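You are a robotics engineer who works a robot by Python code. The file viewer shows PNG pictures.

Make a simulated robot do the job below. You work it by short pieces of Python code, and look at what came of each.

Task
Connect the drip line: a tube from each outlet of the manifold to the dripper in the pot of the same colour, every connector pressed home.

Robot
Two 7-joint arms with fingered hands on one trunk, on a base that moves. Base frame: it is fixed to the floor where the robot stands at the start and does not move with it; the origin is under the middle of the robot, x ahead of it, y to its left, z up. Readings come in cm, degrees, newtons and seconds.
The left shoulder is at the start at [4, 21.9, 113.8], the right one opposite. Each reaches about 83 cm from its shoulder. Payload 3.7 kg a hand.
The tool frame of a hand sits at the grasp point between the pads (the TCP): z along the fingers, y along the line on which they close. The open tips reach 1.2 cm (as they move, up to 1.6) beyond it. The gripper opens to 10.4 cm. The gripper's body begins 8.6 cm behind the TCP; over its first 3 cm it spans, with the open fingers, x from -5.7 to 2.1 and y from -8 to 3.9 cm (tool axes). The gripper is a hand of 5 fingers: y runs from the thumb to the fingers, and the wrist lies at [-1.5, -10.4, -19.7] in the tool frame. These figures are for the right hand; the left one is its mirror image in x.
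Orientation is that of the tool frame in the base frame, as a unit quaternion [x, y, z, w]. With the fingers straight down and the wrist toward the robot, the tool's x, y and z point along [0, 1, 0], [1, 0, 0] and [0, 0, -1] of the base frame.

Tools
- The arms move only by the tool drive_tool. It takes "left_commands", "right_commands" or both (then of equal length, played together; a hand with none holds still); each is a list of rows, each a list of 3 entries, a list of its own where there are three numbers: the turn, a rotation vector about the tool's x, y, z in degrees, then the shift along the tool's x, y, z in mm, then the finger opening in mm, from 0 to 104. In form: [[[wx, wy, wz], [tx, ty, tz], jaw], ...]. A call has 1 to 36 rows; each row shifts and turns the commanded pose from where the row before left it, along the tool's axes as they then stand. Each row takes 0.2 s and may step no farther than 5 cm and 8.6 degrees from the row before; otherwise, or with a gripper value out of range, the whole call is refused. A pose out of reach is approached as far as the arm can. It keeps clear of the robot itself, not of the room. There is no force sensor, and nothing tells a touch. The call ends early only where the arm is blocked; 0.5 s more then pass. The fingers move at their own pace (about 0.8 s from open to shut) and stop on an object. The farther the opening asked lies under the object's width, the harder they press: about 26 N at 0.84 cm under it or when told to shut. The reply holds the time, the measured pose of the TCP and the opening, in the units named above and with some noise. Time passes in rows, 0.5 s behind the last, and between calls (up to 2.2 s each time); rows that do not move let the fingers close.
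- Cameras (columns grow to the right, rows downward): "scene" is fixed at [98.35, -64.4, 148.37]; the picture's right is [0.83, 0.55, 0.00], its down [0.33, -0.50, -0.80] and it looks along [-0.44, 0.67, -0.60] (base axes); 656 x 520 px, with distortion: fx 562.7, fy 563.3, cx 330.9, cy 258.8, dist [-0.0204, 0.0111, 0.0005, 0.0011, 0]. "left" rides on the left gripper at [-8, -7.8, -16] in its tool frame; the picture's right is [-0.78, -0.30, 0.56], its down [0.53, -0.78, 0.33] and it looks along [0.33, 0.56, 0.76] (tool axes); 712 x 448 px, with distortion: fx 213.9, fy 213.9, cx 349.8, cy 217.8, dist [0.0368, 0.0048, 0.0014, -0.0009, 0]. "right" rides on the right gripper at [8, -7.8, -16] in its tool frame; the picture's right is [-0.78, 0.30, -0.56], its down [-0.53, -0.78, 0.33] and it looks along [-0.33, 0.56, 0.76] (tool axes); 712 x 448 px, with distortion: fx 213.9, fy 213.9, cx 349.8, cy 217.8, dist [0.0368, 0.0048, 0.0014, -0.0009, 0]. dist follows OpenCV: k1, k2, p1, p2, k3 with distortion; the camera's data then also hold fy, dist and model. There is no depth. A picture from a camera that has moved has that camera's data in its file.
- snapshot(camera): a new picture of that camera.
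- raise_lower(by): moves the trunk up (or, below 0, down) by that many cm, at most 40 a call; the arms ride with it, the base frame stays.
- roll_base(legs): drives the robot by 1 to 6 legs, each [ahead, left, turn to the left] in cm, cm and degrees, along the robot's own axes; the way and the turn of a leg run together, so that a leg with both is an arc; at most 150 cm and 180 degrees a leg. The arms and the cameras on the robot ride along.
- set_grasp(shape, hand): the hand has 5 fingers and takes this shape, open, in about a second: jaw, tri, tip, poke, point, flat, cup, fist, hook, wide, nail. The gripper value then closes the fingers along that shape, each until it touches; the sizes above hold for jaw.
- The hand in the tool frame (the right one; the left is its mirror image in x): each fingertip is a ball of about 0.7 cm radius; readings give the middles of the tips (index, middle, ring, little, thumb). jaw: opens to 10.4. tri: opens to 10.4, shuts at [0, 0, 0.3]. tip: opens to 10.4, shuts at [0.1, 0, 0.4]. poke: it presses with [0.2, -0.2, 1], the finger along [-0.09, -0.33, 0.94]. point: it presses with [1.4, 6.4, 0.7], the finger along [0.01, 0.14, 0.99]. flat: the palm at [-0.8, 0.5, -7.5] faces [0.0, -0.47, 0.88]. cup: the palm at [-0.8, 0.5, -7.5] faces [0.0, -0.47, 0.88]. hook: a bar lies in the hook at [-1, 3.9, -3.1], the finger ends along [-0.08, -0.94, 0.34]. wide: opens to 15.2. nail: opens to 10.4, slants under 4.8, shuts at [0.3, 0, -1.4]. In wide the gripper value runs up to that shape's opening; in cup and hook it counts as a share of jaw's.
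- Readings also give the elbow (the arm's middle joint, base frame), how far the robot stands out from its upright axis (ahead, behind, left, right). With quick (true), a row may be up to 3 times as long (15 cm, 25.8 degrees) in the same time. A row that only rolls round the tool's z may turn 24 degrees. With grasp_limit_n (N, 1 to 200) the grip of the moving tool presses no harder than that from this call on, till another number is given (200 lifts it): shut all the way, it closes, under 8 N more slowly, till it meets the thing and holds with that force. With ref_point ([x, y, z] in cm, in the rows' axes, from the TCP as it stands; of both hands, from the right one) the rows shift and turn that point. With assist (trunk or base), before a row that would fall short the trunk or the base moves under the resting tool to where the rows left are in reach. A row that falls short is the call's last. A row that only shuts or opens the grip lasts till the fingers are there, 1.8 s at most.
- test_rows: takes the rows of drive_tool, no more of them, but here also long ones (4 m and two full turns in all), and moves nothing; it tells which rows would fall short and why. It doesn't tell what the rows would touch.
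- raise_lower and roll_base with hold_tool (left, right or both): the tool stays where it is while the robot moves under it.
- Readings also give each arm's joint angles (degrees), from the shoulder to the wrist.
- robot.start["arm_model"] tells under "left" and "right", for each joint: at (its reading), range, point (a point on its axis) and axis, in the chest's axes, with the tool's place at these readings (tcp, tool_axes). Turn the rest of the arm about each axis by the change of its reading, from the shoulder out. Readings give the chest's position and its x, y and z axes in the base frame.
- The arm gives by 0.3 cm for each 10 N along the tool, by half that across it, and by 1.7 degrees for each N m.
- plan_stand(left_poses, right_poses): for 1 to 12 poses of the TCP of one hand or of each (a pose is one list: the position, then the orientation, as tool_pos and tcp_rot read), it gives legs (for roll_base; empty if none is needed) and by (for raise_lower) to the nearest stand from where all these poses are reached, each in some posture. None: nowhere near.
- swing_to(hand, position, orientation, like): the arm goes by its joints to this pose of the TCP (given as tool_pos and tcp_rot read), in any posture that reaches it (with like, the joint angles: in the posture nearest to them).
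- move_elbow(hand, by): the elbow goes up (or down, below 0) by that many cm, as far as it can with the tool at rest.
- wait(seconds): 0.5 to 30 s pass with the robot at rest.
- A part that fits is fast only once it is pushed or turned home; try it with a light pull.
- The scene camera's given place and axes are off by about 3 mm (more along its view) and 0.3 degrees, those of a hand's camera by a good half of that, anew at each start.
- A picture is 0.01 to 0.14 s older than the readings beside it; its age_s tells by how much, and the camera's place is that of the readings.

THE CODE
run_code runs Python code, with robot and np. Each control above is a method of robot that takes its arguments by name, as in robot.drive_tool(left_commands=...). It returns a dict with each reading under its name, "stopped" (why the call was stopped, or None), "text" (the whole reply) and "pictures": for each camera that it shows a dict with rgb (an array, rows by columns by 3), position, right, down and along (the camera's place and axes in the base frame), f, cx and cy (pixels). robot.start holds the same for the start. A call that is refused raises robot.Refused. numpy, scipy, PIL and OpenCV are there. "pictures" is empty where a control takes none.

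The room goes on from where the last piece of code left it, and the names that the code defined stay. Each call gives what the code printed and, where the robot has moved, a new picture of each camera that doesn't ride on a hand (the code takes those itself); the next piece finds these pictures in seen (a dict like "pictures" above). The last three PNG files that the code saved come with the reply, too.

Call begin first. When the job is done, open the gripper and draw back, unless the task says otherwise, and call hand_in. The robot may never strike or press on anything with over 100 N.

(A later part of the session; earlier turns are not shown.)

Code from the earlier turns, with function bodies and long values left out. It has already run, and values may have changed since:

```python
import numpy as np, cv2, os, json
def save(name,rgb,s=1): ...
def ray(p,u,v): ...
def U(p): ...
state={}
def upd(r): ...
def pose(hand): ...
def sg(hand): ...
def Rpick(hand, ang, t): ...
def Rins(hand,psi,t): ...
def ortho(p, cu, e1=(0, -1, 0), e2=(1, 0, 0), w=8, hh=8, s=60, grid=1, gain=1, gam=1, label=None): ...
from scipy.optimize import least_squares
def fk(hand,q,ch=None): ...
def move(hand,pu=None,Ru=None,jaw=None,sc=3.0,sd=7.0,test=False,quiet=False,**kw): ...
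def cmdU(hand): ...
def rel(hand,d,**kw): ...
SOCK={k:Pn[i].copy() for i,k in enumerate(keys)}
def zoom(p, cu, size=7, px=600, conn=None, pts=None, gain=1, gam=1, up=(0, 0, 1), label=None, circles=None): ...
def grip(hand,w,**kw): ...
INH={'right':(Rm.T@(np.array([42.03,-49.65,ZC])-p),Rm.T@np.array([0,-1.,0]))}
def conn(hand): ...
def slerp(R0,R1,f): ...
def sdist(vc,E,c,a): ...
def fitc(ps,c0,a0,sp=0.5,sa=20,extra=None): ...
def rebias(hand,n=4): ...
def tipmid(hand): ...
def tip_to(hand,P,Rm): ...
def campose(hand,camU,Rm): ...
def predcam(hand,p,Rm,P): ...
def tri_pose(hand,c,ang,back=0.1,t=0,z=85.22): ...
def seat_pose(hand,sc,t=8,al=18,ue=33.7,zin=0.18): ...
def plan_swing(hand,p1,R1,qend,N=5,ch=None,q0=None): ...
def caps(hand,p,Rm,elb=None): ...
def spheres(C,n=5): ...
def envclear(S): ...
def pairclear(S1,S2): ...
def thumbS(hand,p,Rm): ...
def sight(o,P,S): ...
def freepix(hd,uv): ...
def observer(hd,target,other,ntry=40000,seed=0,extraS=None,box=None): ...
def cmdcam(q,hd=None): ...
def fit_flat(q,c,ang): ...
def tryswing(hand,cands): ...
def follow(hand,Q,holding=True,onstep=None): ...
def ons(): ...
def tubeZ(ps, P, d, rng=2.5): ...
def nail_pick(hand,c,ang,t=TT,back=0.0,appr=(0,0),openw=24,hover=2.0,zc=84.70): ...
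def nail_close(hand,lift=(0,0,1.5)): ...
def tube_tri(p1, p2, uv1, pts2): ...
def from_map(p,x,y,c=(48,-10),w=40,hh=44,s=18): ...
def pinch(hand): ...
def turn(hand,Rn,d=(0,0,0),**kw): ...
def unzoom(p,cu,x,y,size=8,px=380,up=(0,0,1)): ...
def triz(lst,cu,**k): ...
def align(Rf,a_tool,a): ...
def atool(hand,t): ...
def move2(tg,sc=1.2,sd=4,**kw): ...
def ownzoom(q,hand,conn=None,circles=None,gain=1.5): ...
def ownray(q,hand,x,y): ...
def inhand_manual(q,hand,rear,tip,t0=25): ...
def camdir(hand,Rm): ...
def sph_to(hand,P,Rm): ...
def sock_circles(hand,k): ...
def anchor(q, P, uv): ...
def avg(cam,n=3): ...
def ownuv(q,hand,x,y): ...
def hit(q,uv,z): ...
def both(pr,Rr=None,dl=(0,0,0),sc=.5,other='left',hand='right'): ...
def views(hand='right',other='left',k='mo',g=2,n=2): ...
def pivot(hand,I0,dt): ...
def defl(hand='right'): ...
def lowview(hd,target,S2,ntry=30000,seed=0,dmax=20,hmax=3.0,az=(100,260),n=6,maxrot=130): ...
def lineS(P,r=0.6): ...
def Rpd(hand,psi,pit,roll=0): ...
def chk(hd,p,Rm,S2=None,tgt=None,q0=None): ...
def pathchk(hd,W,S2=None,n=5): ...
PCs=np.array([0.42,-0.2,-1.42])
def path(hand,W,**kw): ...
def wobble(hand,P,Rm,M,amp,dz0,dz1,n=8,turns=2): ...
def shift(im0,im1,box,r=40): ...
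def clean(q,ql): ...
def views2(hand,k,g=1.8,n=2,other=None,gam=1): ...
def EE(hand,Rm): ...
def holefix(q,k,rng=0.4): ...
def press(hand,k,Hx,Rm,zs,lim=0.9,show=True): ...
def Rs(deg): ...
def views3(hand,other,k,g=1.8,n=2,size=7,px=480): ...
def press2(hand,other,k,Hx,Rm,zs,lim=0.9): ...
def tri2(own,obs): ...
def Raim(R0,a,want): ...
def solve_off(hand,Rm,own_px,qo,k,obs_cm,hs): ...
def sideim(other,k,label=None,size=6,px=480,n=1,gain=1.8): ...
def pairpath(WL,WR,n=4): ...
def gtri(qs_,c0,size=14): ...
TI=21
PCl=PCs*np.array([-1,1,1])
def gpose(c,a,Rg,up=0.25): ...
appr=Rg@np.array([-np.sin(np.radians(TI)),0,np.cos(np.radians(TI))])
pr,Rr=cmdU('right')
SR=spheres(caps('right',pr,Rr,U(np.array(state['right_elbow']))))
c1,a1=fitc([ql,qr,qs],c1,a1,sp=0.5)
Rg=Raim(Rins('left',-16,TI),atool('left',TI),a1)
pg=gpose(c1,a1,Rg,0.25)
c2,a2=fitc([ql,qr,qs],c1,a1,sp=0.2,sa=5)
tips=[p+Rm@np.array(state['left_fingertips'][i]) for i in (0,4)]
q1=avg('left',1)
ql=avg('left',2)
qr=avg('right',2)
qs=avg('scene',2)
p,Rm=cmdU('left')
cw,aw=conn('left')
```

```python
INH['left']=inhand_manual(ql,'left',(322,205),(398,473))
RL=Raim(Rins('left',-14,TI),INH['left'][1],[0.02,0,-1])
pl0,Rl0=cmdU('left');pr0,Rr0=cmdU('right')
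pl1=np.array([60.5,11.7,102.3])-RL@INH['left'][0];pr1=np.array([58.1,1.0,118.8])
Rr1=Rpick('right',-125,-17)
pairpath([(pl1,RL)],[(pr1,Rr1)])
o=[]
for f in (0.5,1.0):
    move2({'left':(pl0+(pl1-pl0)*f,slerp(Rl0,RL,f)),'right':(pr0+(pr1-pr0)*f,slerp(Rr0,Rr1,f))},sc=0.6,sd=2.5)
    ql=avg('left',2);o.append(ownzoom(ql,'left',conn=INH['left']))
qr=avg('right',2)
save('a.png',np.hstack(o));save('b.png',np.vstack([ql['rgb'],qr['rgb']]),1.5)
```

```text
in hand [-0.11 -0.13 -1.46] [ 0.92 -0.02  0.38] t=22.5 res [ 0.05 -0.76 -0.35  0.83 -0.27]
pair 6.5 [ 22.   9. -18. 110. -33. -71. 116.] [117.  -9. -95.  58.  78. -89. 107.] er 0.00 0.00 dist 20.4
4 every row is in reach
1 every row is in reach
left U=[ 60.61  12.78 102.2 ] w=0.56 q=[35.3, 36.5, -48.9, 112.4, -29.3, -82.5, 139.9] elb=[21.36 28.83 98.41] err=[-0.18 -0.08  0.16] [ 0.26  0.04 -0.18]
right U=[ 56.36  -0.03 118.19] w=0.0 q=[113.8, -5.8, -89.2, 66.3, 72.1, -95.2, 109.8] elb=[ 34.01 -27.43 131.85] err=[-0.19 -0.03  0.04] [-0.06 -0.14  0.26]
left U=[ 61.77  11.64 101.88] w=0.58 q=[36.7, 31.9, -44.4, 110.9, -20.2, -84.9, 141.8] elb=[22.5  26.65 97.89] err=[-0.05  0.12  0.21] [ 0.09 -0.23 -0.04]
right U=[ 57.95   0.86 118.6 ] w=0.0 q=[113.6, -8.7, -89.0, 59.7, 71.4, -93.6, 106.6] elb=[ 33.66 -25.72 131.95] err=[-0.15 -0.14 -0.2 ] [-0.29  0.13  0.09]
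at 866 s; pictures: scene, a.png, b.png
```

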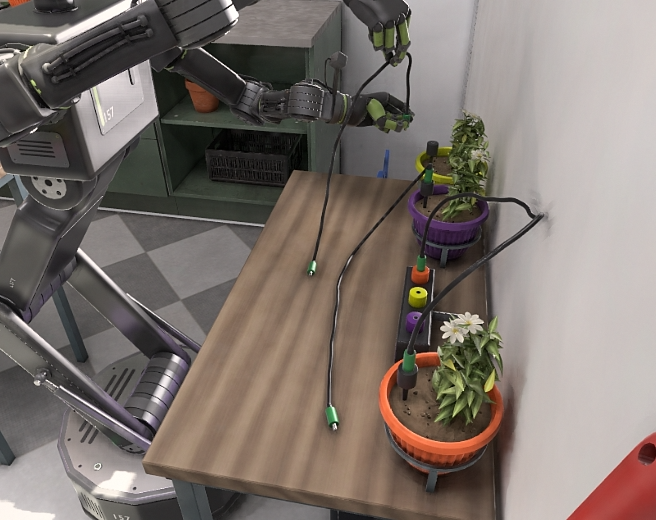

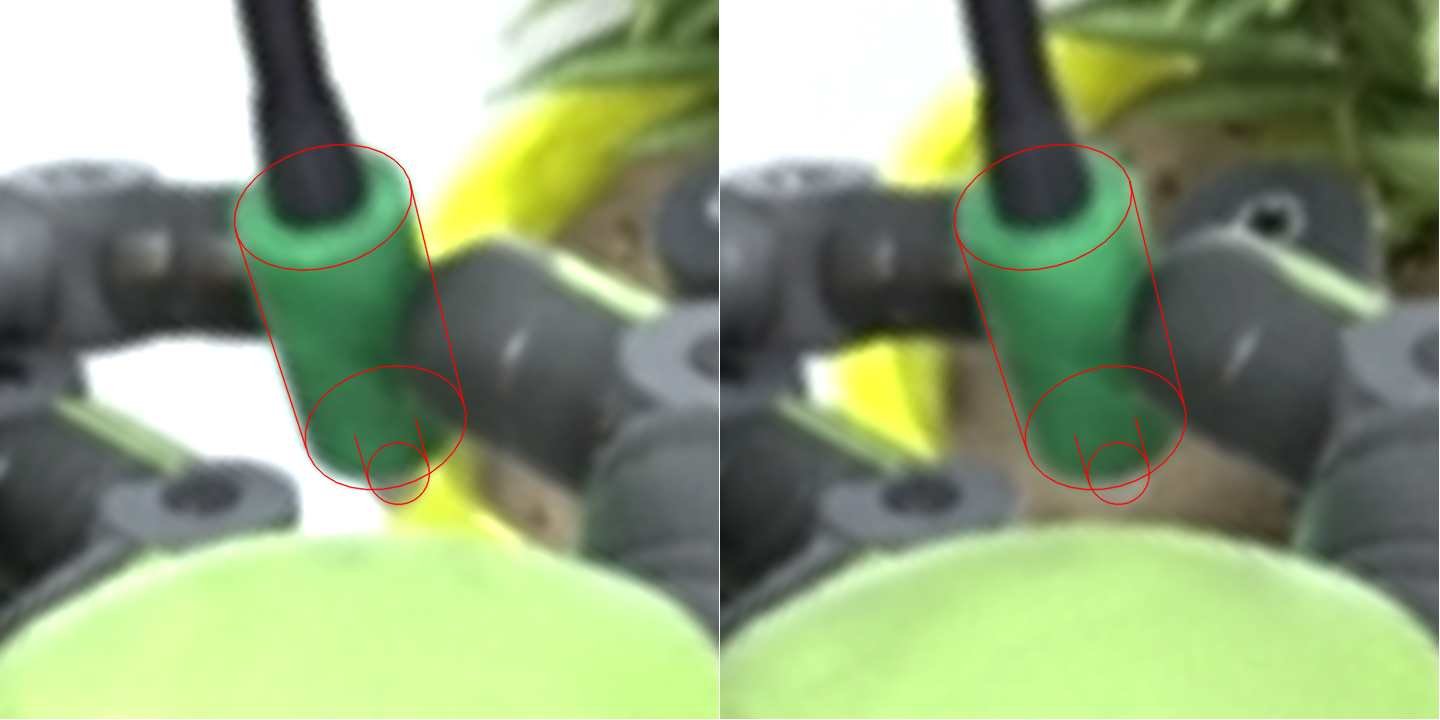

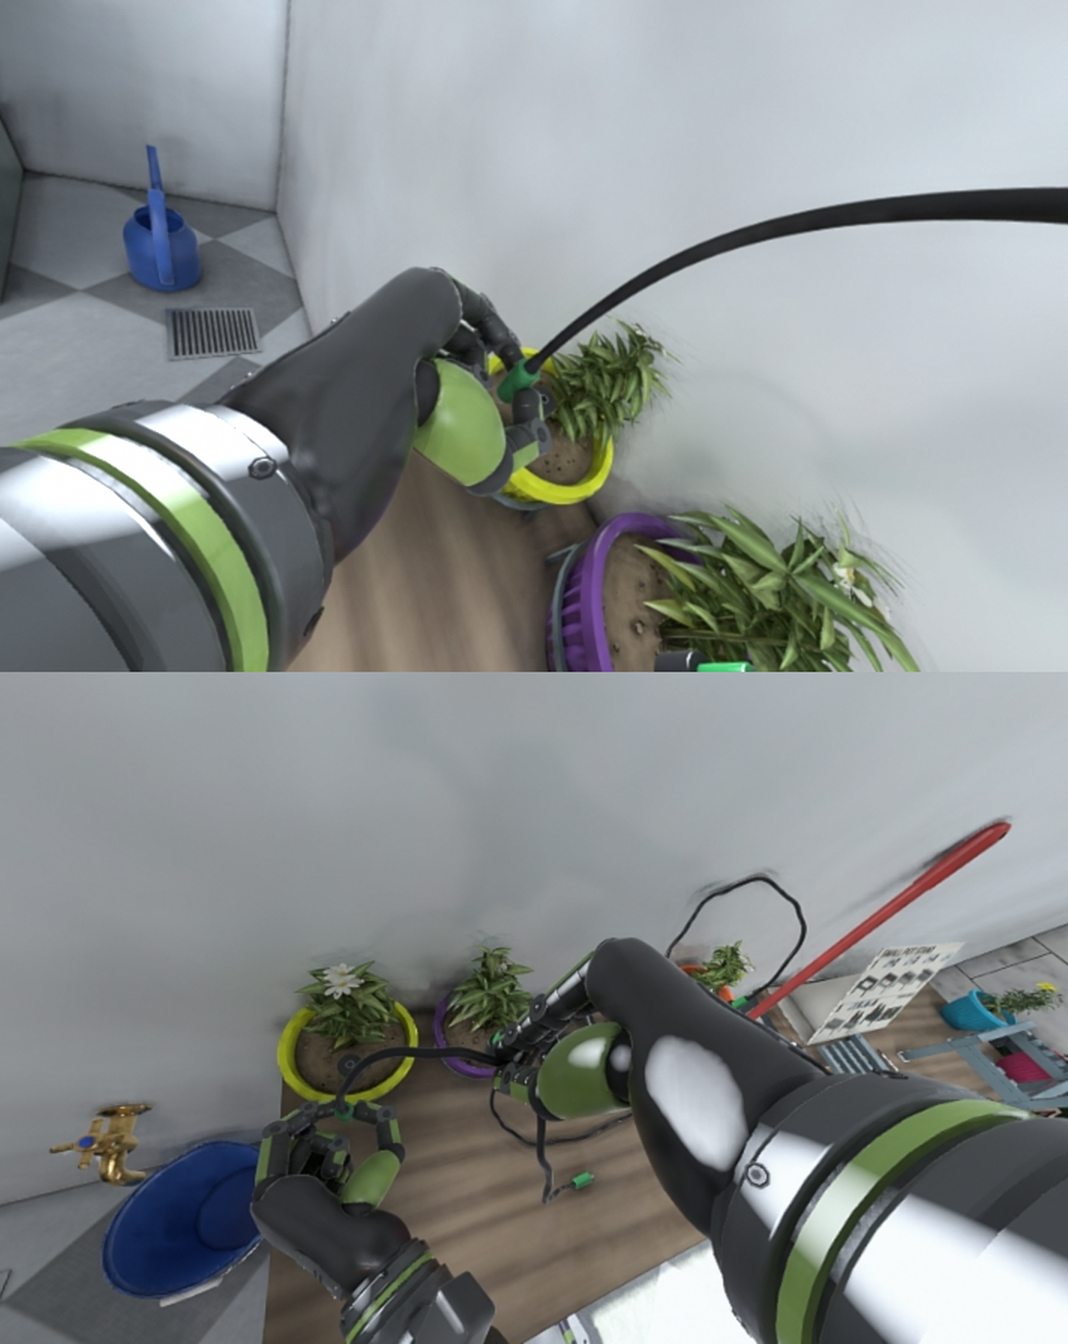

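```python
rebias('left',2)
E1,E2=EE('left',RL);print(E1,E2)
Ppk=SOCK['dy']+[0,0,0.8]
d=1.7*E1-0.55*E2;print(d)
# peek position: pin offset so the hole shows in the finger window
tg=sph_to('left',Ppk+d+[0,0,0.6],RL);print(tg, tg-cmdU('left')[0])
pr=cmdU('right')[0]+tg-cmdU('left')[0];print(pr)
pairpath([(tg,RL)],[(pr,Rpick('right',-125,-20))])
```

```text
[ 0.21 -0.96 -0.19] [0.72 0.02 0.69]
[-0.04 -1.64 -0.7 ]
[ 67.57   9.84 100.2 ] [ 5.87 -1.7  -1.65]
[ 63.97  -0.7  117.15]
pair 6.5 [ 30.   7. -21.  95. -35. -66. 122.] [110.  -9. -92.  49.  69. -84. 100.] er 0.00 0.00 dist 20.3
2 every row is in reach
2 every row is in reach
at 866 s; pictures: scene
```

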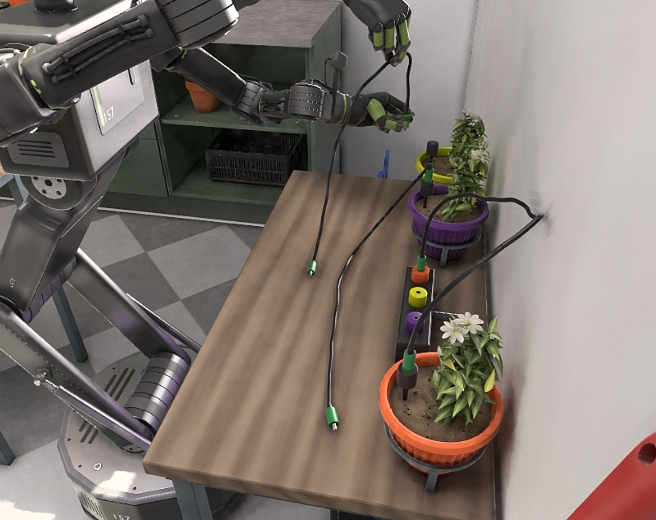

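```python
def offs(hand,Rm,e1,e2,h):
    E1,E2=EE(hand,Rm);x=np.linalg.solve(np.array([E1[:2],E2[:2]]),[e1-E1[2]*h,e2-E2[2]*h]);return np.r_[x,h]
d=offs('left',RL,1.7,-0.55,0.9);print(d)
tg=sph_to('left',SOCK['dy']+d,RL)
pr=cmdU('right')[0]+tg-cmdU('left')[0]
move2({'left':(tg,RL),'right':(pr,Rpick('right',-125,-19))},sc=0.5)
for i in range(2): move('left',tg,RL,quiet=True)
rebias('left',3)
move('left',tg,RL)
ql,qs,im=views2('left','dy');qr=avg('right',2)
save('a.png',im)
Hx=holefix(ql,'dy')
save('b.png',np.hstack([ortho(x,SOCK['dy'],w=4,hh=4,s=120,gain=1.8) for x in (ql,qr)]))
```

```text
[-1.55 -2.29  0.9 ]
left U=[ 66.23   9.36 100.3 ] w=0.58 q=[40.7, 25.5, -46.5, 98.8, -22.3, -80.0, 143.3] elb=[25.2  23.61 97.92] err=[ 0.17  0.18 -0.1 ] [ 0.09 -0.23 -0.04]
right U=[ 62.47  -1.51 117.21] w=0.0 q=[110.2, -6.0, -89.8, 56.3, 68.2, -87.7, 102.9] elb=[ 34.7  -27.09 129.91] err=[ 0.   -0.15 -0.14] [ 0.02 -0.11  0.21]
left U=[ 66.07   9.25 100.57] w=0.57 q=[40.9, 25.4, -46.3, 99.2, -21.7, -80.8, 142.7] elb=[24.92 23.36 98.04] err=[0.   0.06 0.17] [ 0.06  0.48 -0.06]
hole [-0.25  0.31  0.  ] score 13
at 871 s; pictures: scene, a.png, b.png
```

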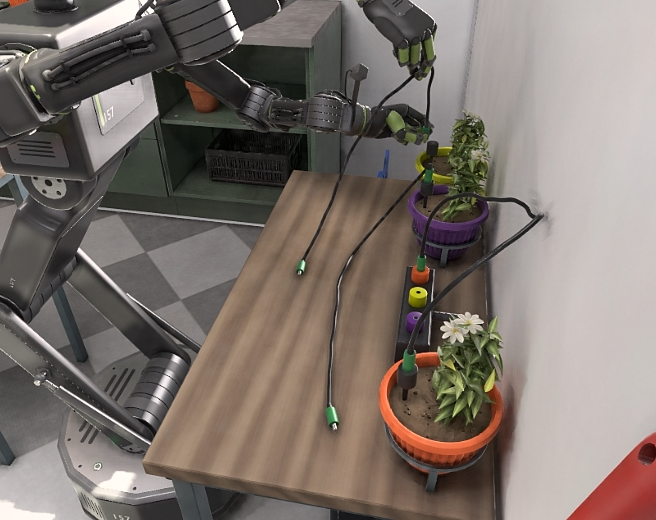

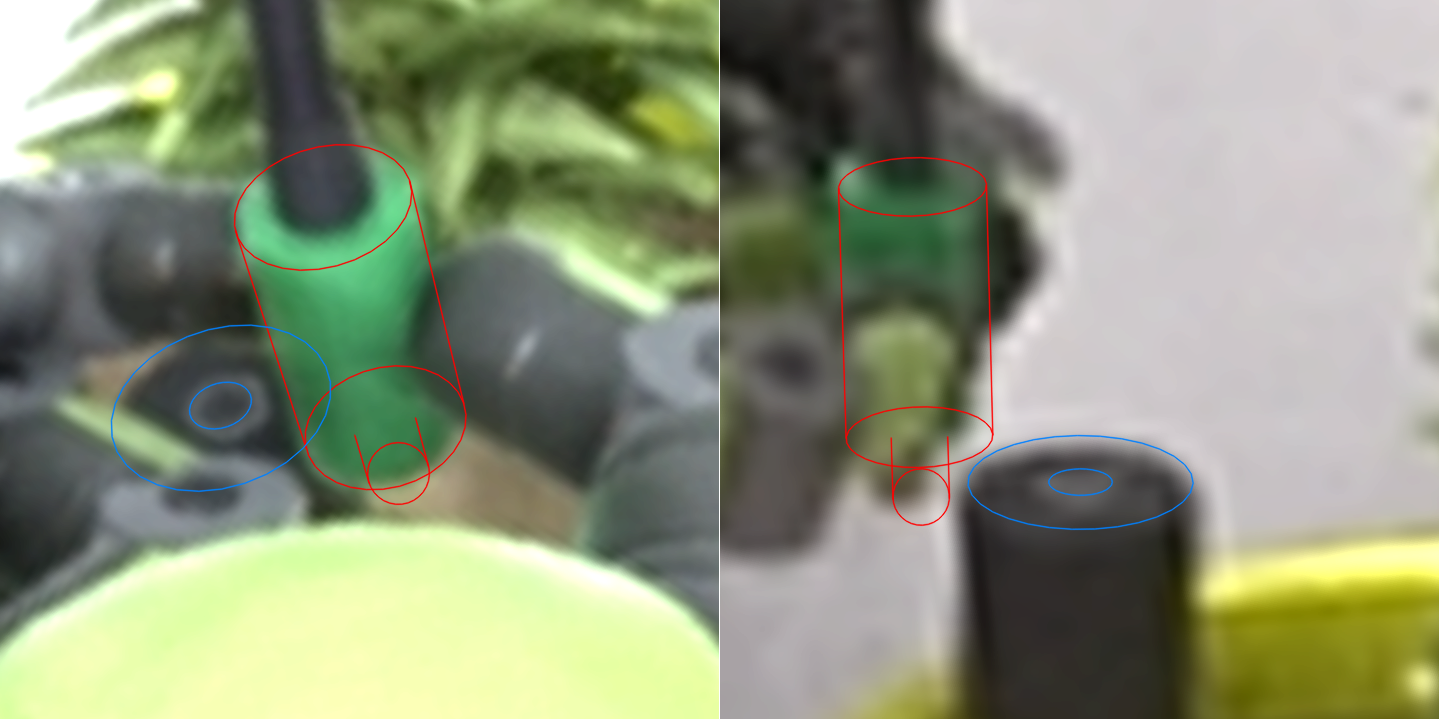

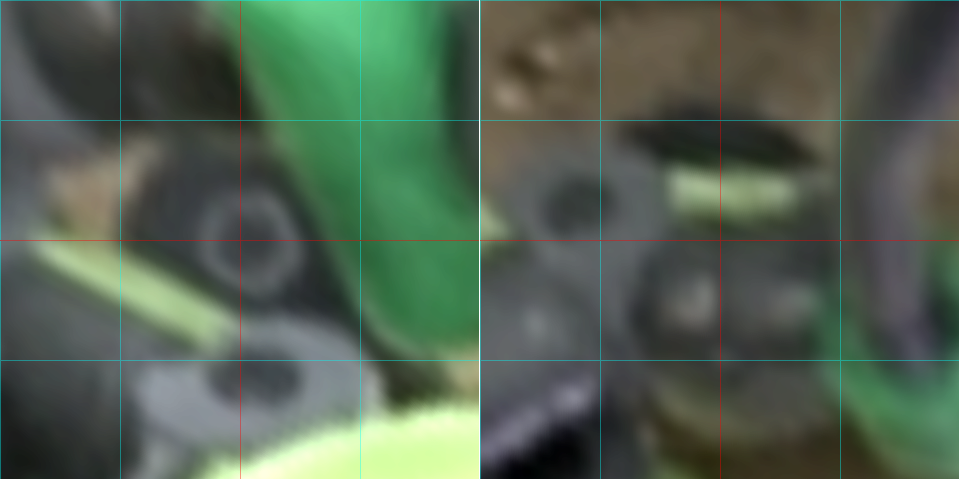

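```python
Hx=SOCK['dy']+[-0.01,-0.10,0]
both(sph_to('left',Hx+[0,0,0.75],RL),RL,sc=0.4,other='right',hand='left')
ql,qs,im=views2('left','dy',n=4)
save('a.png',im)
save('b.png',np.hstack([ownzoom(ql,'left',gain=2.2),zoom(qs,SOCK['dy']+[0,0,1.3],size=7,px=720,gain=1.5)]))
```

```text
left U=[ 67.57  11.25 100.33] w=0.59 q=[41.4, 26.8, -44.6, 96.2, -20.0, -76.6, 142.3] elb=[25.09 24.34 98.39] err=[-0.03 -0.13  0.08] [0.15 0.45 0.  ]
right U=[ 63.93   0.61 117.18] w=0.0 q=[109.3, -12.7, -89.6, 44.4, 67.6, -85.5, 98.2] elb=[ 33.85 -23.77 129.21] err=[-0.07 -0.23 -0.02] [ 0.02 -0.11  0.21]
at 873 s; pictures: scene, a.png, b.png
```

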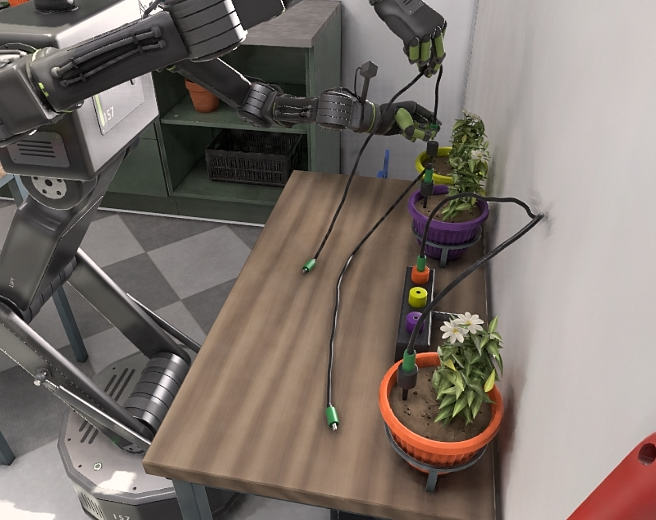

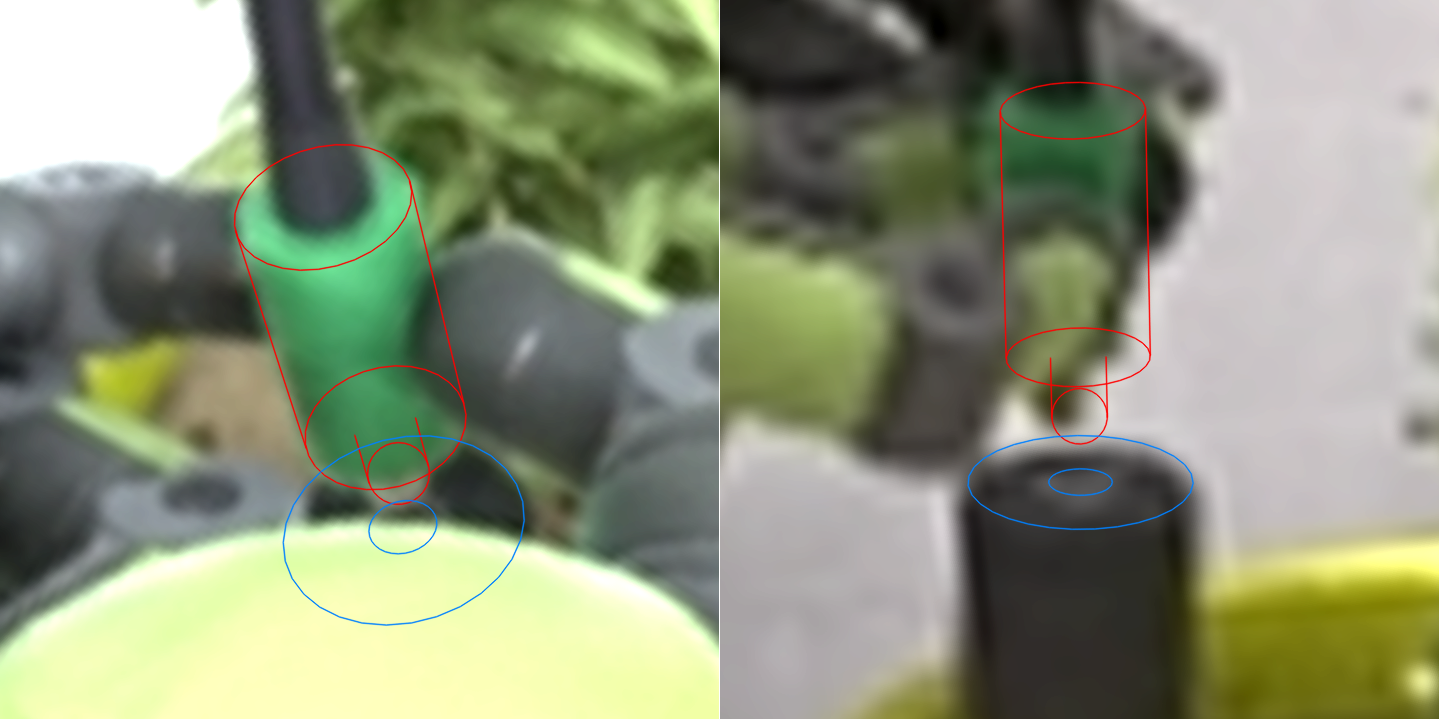

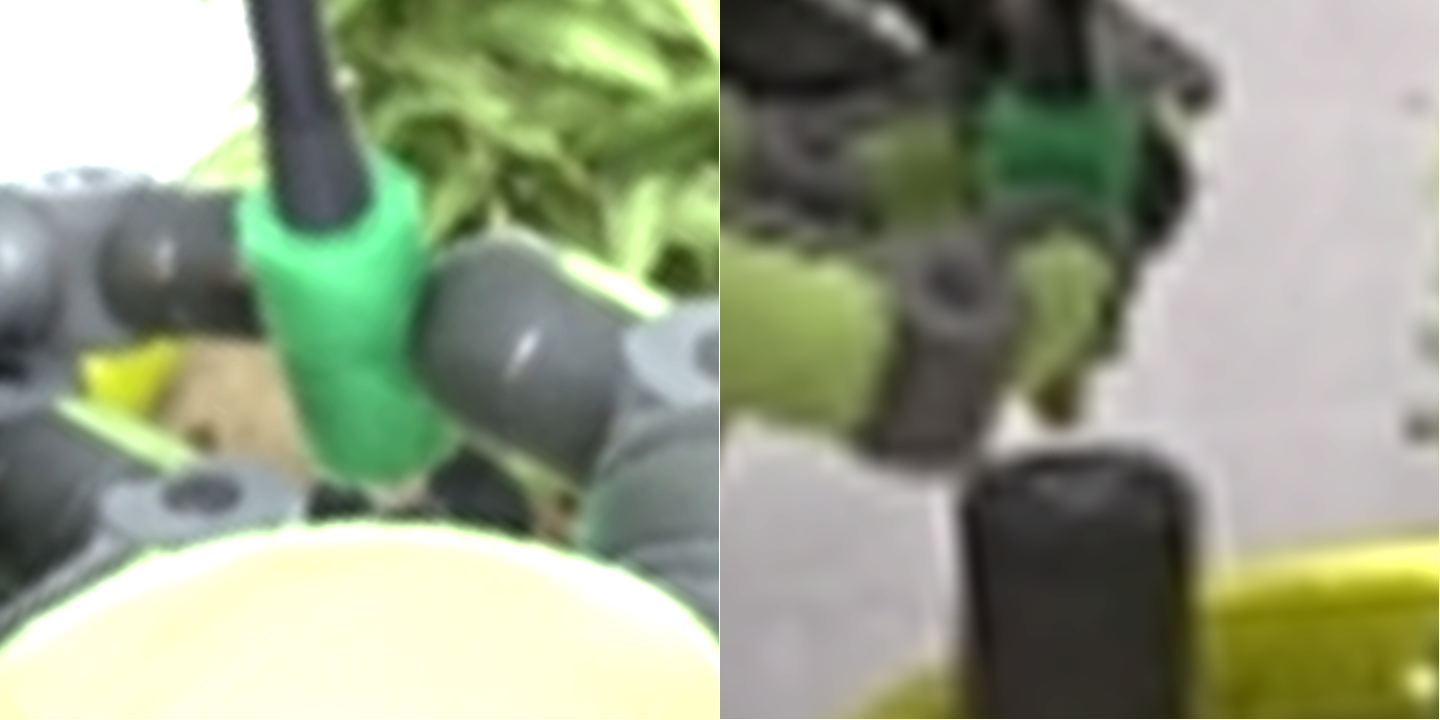

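```python
def inhand2(hand,q,rear,tip,qo,cu,rear2,tip2,hole2,Hx,size=7,px=720,wy=0.1):
    o,d1=ownray(q,hand,*rear);o,d2=ownray(q,hand,*tip);p,Rm=cmdU(hand)
    qa=anchor(qo,Hx,unzoom(qo,cu,*hole2,size=size,px=px)) if hole2 is not None else qo
    rs=[]
    for uv in (rear2,tip2):
        oo,dd=ray(qa,*unzoom(qo,cu,*uv,size=size,px=px));rs.append((Rm.T@(U(oo)-p),Rm.T@U(dd)))
    def f(x):
        A=o+d1*x[0];P=o+d2*x[1];a=(P-A)/np.linalg.norm(P-A)
        return np.r_[(np.linalg.norm(P-A)-3.23)/0.05,np.cross(A-rs[0][0],rs[0][1])/0.08,np.cross(P-rs[1][0],rs[1][1])/0.05,a[1]/wy]
    s=least_squares(f,[17.5,19.5]);A=o+d1*s.x[0];P=o+d2*s.x[1];a=(P-A)/np.linalg.norm(P-A);c=P-1.93*a
    print('in hand',c,a,'t=%.1f'%np.degrees(np.arctan2(a[2],-sg(hand)*a[0])),'world dir',Rm@a,'sphere-hole',p+Rm@P-Hx,'res',s.fun);return c,a
I2=inhand2('left',ql,(322,205),(398,477),qs,SOCK['dy']+[0,0,1.3],(342,108),(336,398),(362,486),Hx)
print(INH['left'])
```

```text
in hand [-0.24 -0.25 -1.69] [ 0.93 -0.02  0.37] t=21.7 world dir [ 0.01 -0.   -1.  ] sphere-hole [-0.22 -0.08  0.96] res [-0.9   0.87 -0.5  -0.88 -0.71  0.39  0.13 -0.23]
(array([-0.11, -0.13, -1.46]), array([ 0.92, -0.02,  0.38]))
at 873 s; pictures: none, as the robot has not moved
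```

```python
INH['left']=I2
RL=Raim(RL,INH['left'][1],[0.03,0,-1])
both(sph_to('left',Hx+[0,0,0.45],RL),RL,sc=0.3,other='right',hand='left')
FK0=np.mean([fk('left',np.array(state['left_joint angles']))[0]-cmdU('left')[0]],0)
ql,qs,im=views2('left','dy',n=4)
save('a.png',im)
print(FK0)
```

```text
left U=[67.77 11.44 99.99] w=0.59 q=[40.7, 26.8, -44.8, 95.3, -21.9, -74.9, 144.0] elb=[24.63 24.44 98.45] err=[-0.03 -0.02  0.2 ] [-0.12  0.59 -0.08]
right U=[ 64.21   0.64 116.78] w=0.0 q=[108.8, -13.2, -89.7, 43.3, 67.3, -84.9, 97.8] elb=[ 34.   -23.33 129.29] err=[ 0.02 -0.28  0.05] [ 0.02 -0.11  0.21]
[-0.36  0.16  0.32]
at 876 s; pictures: scene, a.png
```

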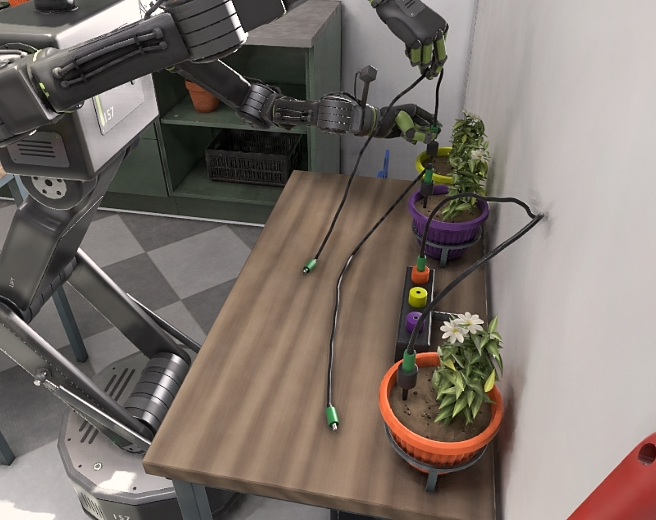

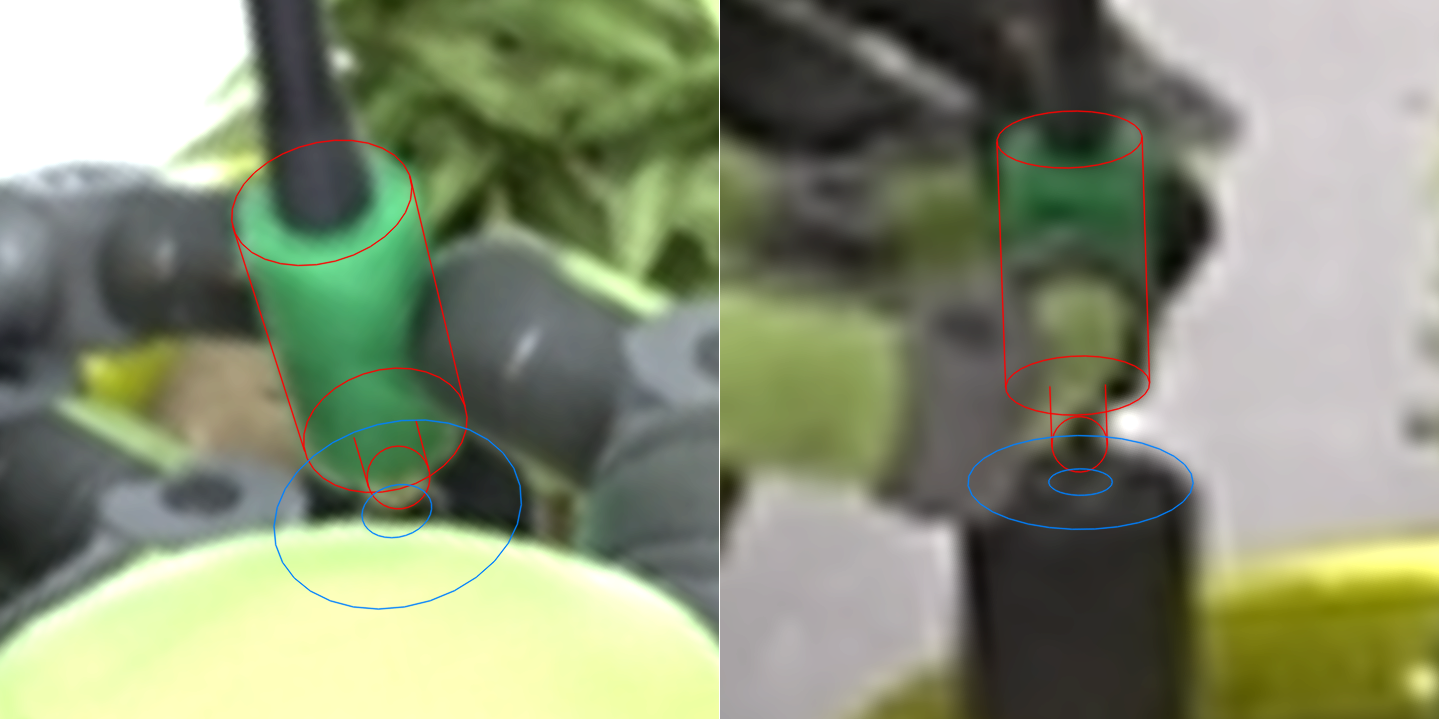

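```python
def pressS(hand,k,Hx,Rm,zs,lim=0.9,obs=None):
    out=[]
    for z in zs:
        move(hand,sph_to(hand,Hx+[0,0,z],Rm),Rm,sc=.1,quiet=True)
        pf=fk(hand,np.array(state[hand+'_joint angles']))[0]-FK0;pc,Rc=cmdU(hand);pm=U(pose(hand)[0]);d=0.65*(pf-pc)+0.35*(pm-pc)
        print('cmd %.2f defl'%z,d,'sphere depth %.2f'%(z+d[2]),'w',state[hand+'_width'])
        a=cv2.resize(ownzoom(avg(hand,1),hand,conn=INH[hand],gain=1.8),(360,360),interpolation=cv2.INTER_AREA)
        b=zoom(avg(obs or 'scene',2),SOCK[k]+[0,0,1.0],size=7,px=360,gain=1.6,label='%.2f'%z,circles=[(SOCK[k],np.array([0,0,1.]),1.36 if k[0]=='m' else 1.1)])
        out.append(np.vstack([a,b])[:,40:-32])
        if d[2]>lim: break
    return out,d
o,d=pressS('left','dy',Hx,RL,[0.2,0.0,-0.2,-0.4,-0.6],lim=0.5)
save('a.png',np.hstack(o))
```

```text
cmd 0.20 defl [-0.08 -0.06 -0.06] sphere depth 0.14 w 0.59
cmd 0.00 defl [-0.06 -0.01  0.1 ] sphere depth 0.10 w 0.59
cmd -0.20 defl [-0.04  0.03  0.12] sphere depth -0.08 w 0.55
cmd -0.40 defl [-0.08  0.06  0.2 ] sphere depth -0.20 w 0.52
cmd -0.60 defl [-0.05  0.03  0.37] sphere depth -0.23 w 0.52
at 881 s; pictures: scene, a.png
```

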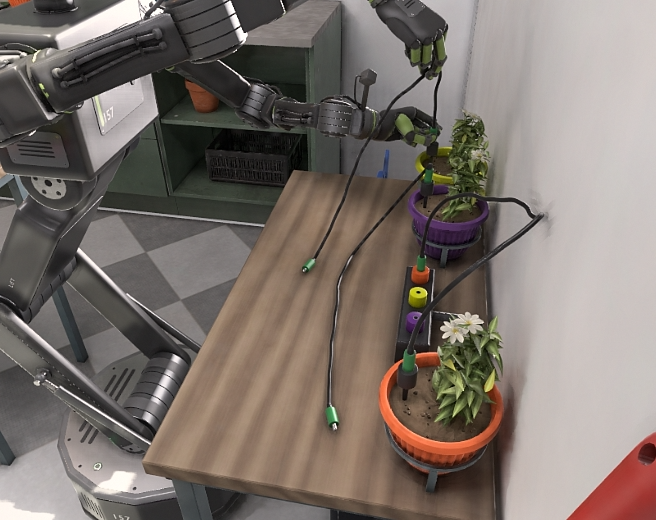

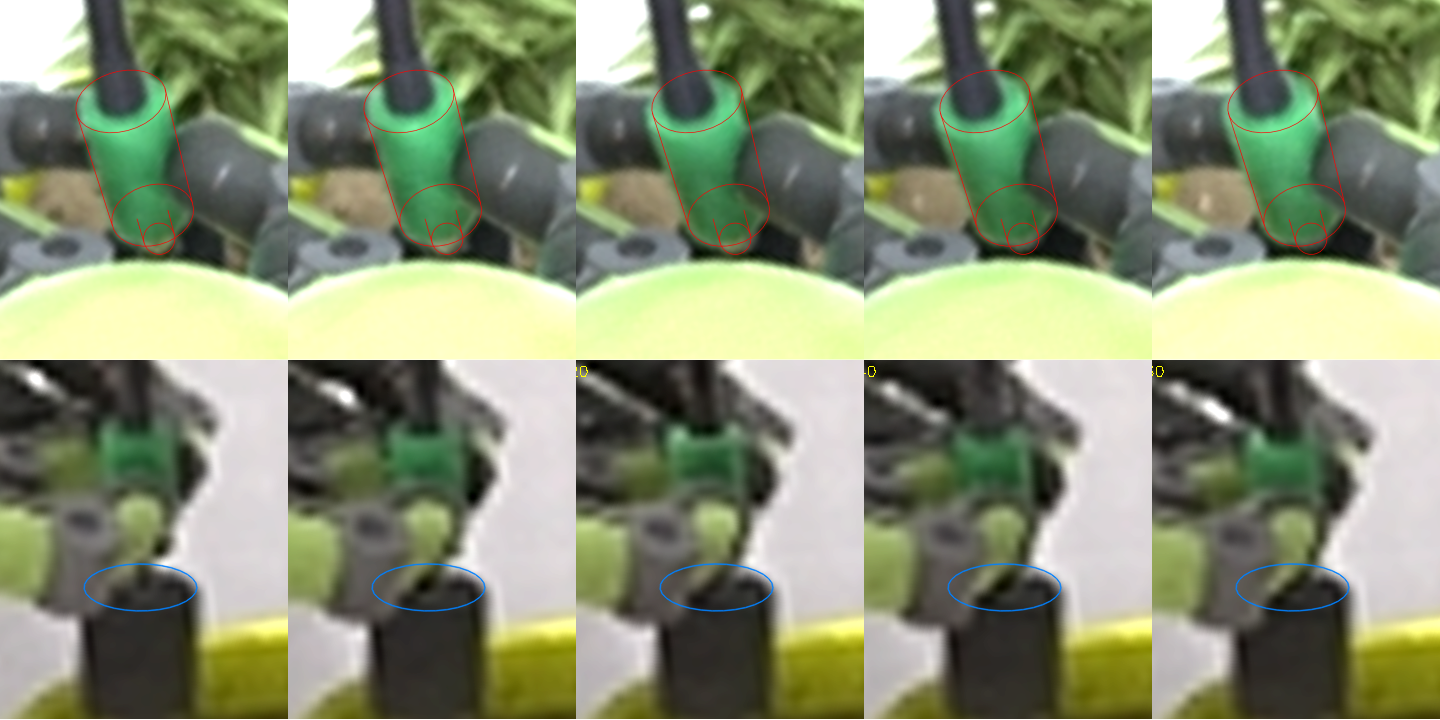

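```python
o,d=pressS('left','dy',Hx,RL,[-0.8,-1.0,-1.15,-1.3,-1.45],lim=0.85)
save('a.png',np.hstack(o))
```

```text
cmd -0.80 defl [ 0.06 -0.11  0.48] sphere depth -0.32 w 0.52
cmd -1.00 defl [0.02 0.07 0.62] sphere depth -0.38 w 0.52
cmd -1.15 defl [0.01 0.03 0.7 ] sphere depth -0.45 w 0.52
cmd -1.30 defl [0.05 0.02 0.81] sphere depth -0.49 w 0.52
cmd -1.45 defl [ 0.06 -0.02  0.64] sphere depth -0.81 w 0.52
at 884 s; pictures: scene, a.png
```

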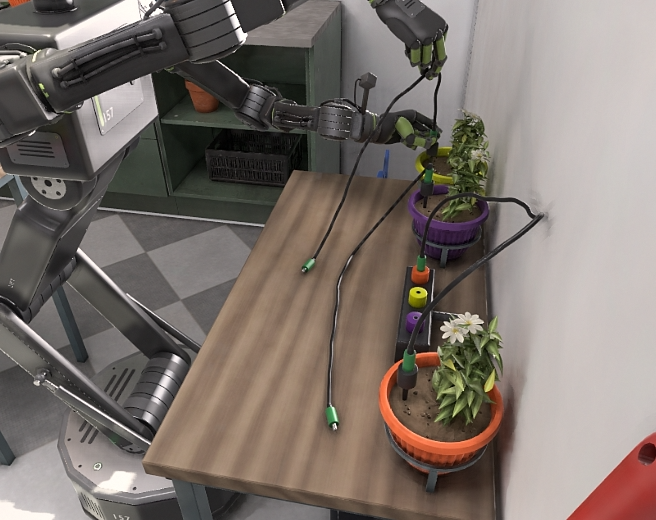

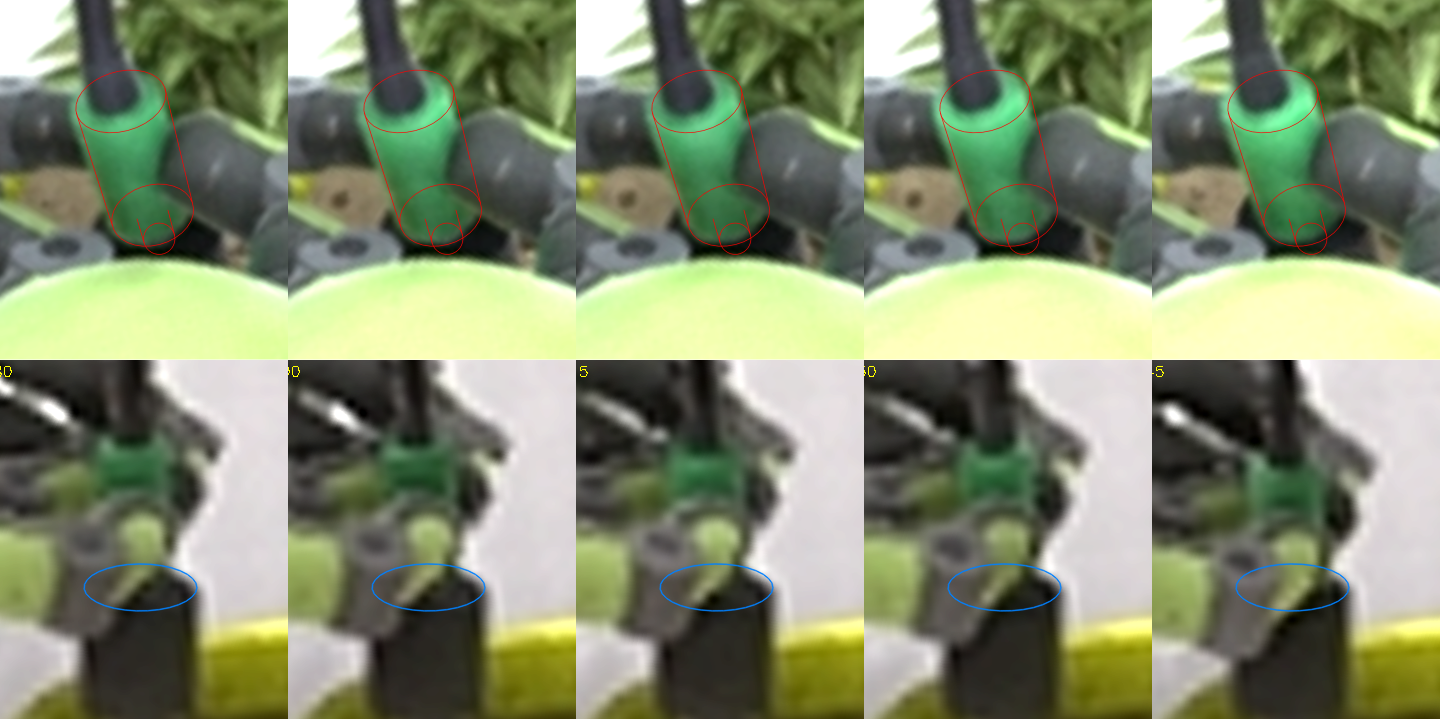

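```python
o,d=pressS('left','dy',Hx,RL,[-1.58,-1.1,-0.8],lim=0.95)
grip('left',32)
appr=RL@np.array([-np.sin(np.radians(TI)),0,np.cos(np.radians(TI))]);appr[2]=0
rel('left',-appr*3+[0,0,0.3],sc=0.6);rel('left',-appr*3+[0,0,0.3],sc=1.0)
ql=avg('left',3);qs=avg('scene',3);qr=avg('right',2)
cs=SOCK['dy']+[0,0,1.3];dn=np.array([0,0,-1.])
save('a.png',np.hstack([zoom(x,cs,size=7,px=480,gain=1.7,conn=(cs,dn)) for x in (ql,qs)]+[zoom(qs,cs,size=7,px=480,gain=1.7)]))
```

```text
cmd -1.58 defl [ 0.13 -0.07  0.72] sphere depth -0.86 w 0.52
cmd -1.10 defl [ 0.08 -0.04  0.27] sphere depth -0.83 w 0.51
cmd -0.80 defl [ 0.02 -0.24  0.13] sphere depth -0.67 w 0.48
left w 3.32 [[-0.23, 2.35, -1.45], [0.83, -0.37, -4.84], [-0.08, -2.37, -1.47]]
left U=[64.78 12.26 98.95] w=3.26 q=[36.9, 30.5, -45.3, 101.8, -22.3, -77.4, 145.6] elb=[22.7  26.09 97.82] err=[-0.1   0.08  0.11] [-0.12  0.59 -0.08]
left U=[61.83 12.99 99.22] w=3.26 q=[33.1, 33.4, -44.1, 108.9, -22.7, -80.1, 145.2] elb=[20.87 27.54 97.41] err=[-0.14  0.08  0.08] [-0.06  0.57 -0.17]
at 891 s; pictures: scene, a.png
```

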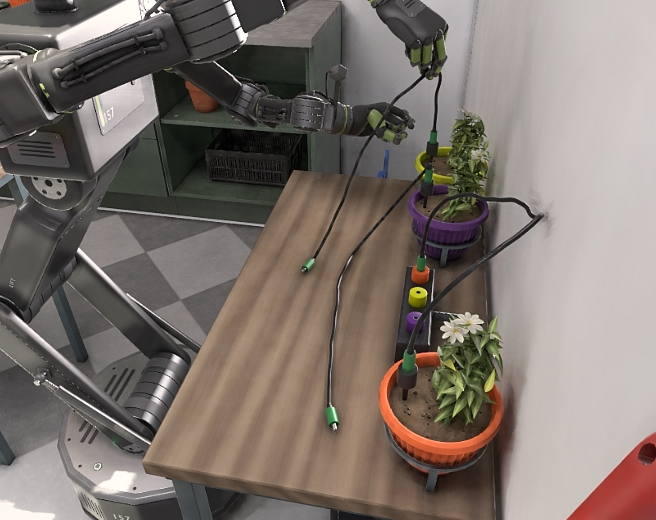

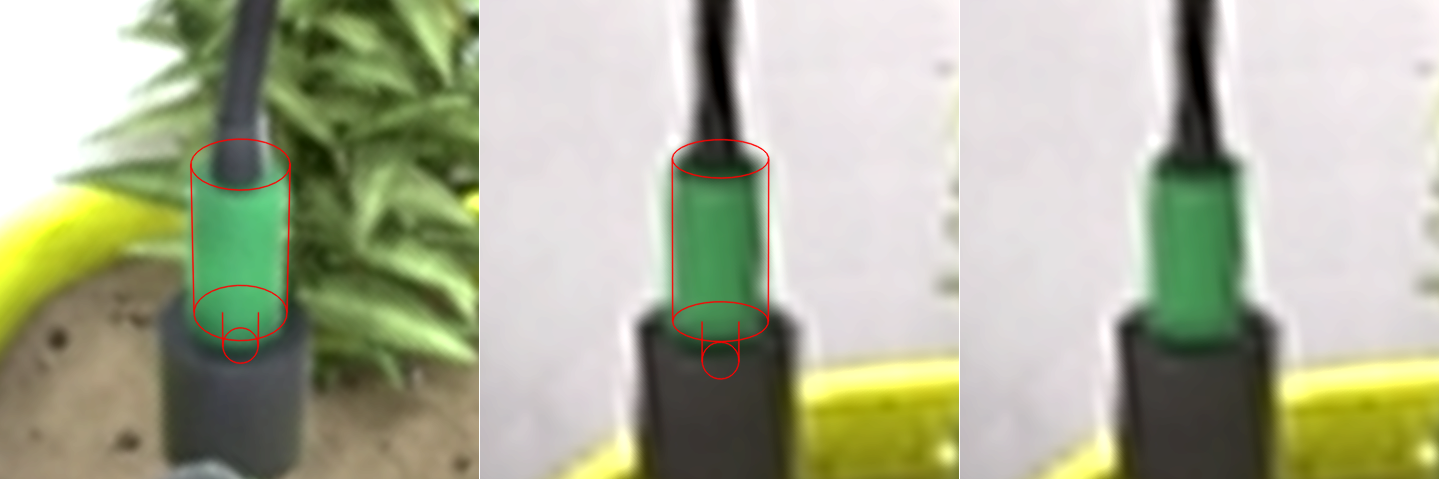

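```python
move('left',[50,19,103],Rins('left',-25,25),sc=2)
WR=[(np.array([59,0,113.]),Rpick('right',-122,-26)),(np.array([54.5,-1,106.]),Rpick('right',-120,-38))]
pl,Rl=cmdU('left');SL=spheres(caps('left',pl,Rl,U(np.array(state['left_elbow']))))
pathchk('right',WR,SL)
for p,Rm in WR: move('right',p,Rm,sc=1.0,sd=3)
ql=avg('left',1);qr=avg('right',1)
save('a.png',np.vstack([ql['rgb'],qr['rgb']]),1.5)
```

```text
left U=[ 49.83  19.17 103.32] w=3.26 q=[16.2, 66.6, -29.9, 137.6, -0.4, -74.1, 148.9] elb=[ 10.26  40.1  106.88] err=[-0.17  0.17  0.32] [-0.23  0.28  0.16]
[ 59.   0. 113.] q [107.   1. -92.  76.  63. -83. 118.] er 0.00 env 2.8 pair 16.8
[ 54.5  -1.  106. ] q [ 87.  11. -85. 101.  38. -86. 133.] er 0.00 env 5.4 pair 15.3
4 every row is in reach
right U=[ 58.91  -0.18 112.8 ] w=0.0 q=[106.5, 1.5, -91.8, 77.3, 63.2, -83.4, 118.8] elb=[ 35.84 -31.27 128.25] err=[-0.09 -0.18 -0.2 ] [-0.08  0.22  0.04]
right U=[ 54.32  -1.2  105.77] w=0.0 q=[99.1, 11.3, -97.3, 101.8, 46.4, -78.1, 141.7] elb=[ 36.51 -36.67 123.99] err=[-0.18 -0.2  -0.23] [-0.4   0.3   0.26]
at 897 s; pictures: scene, a.png
```

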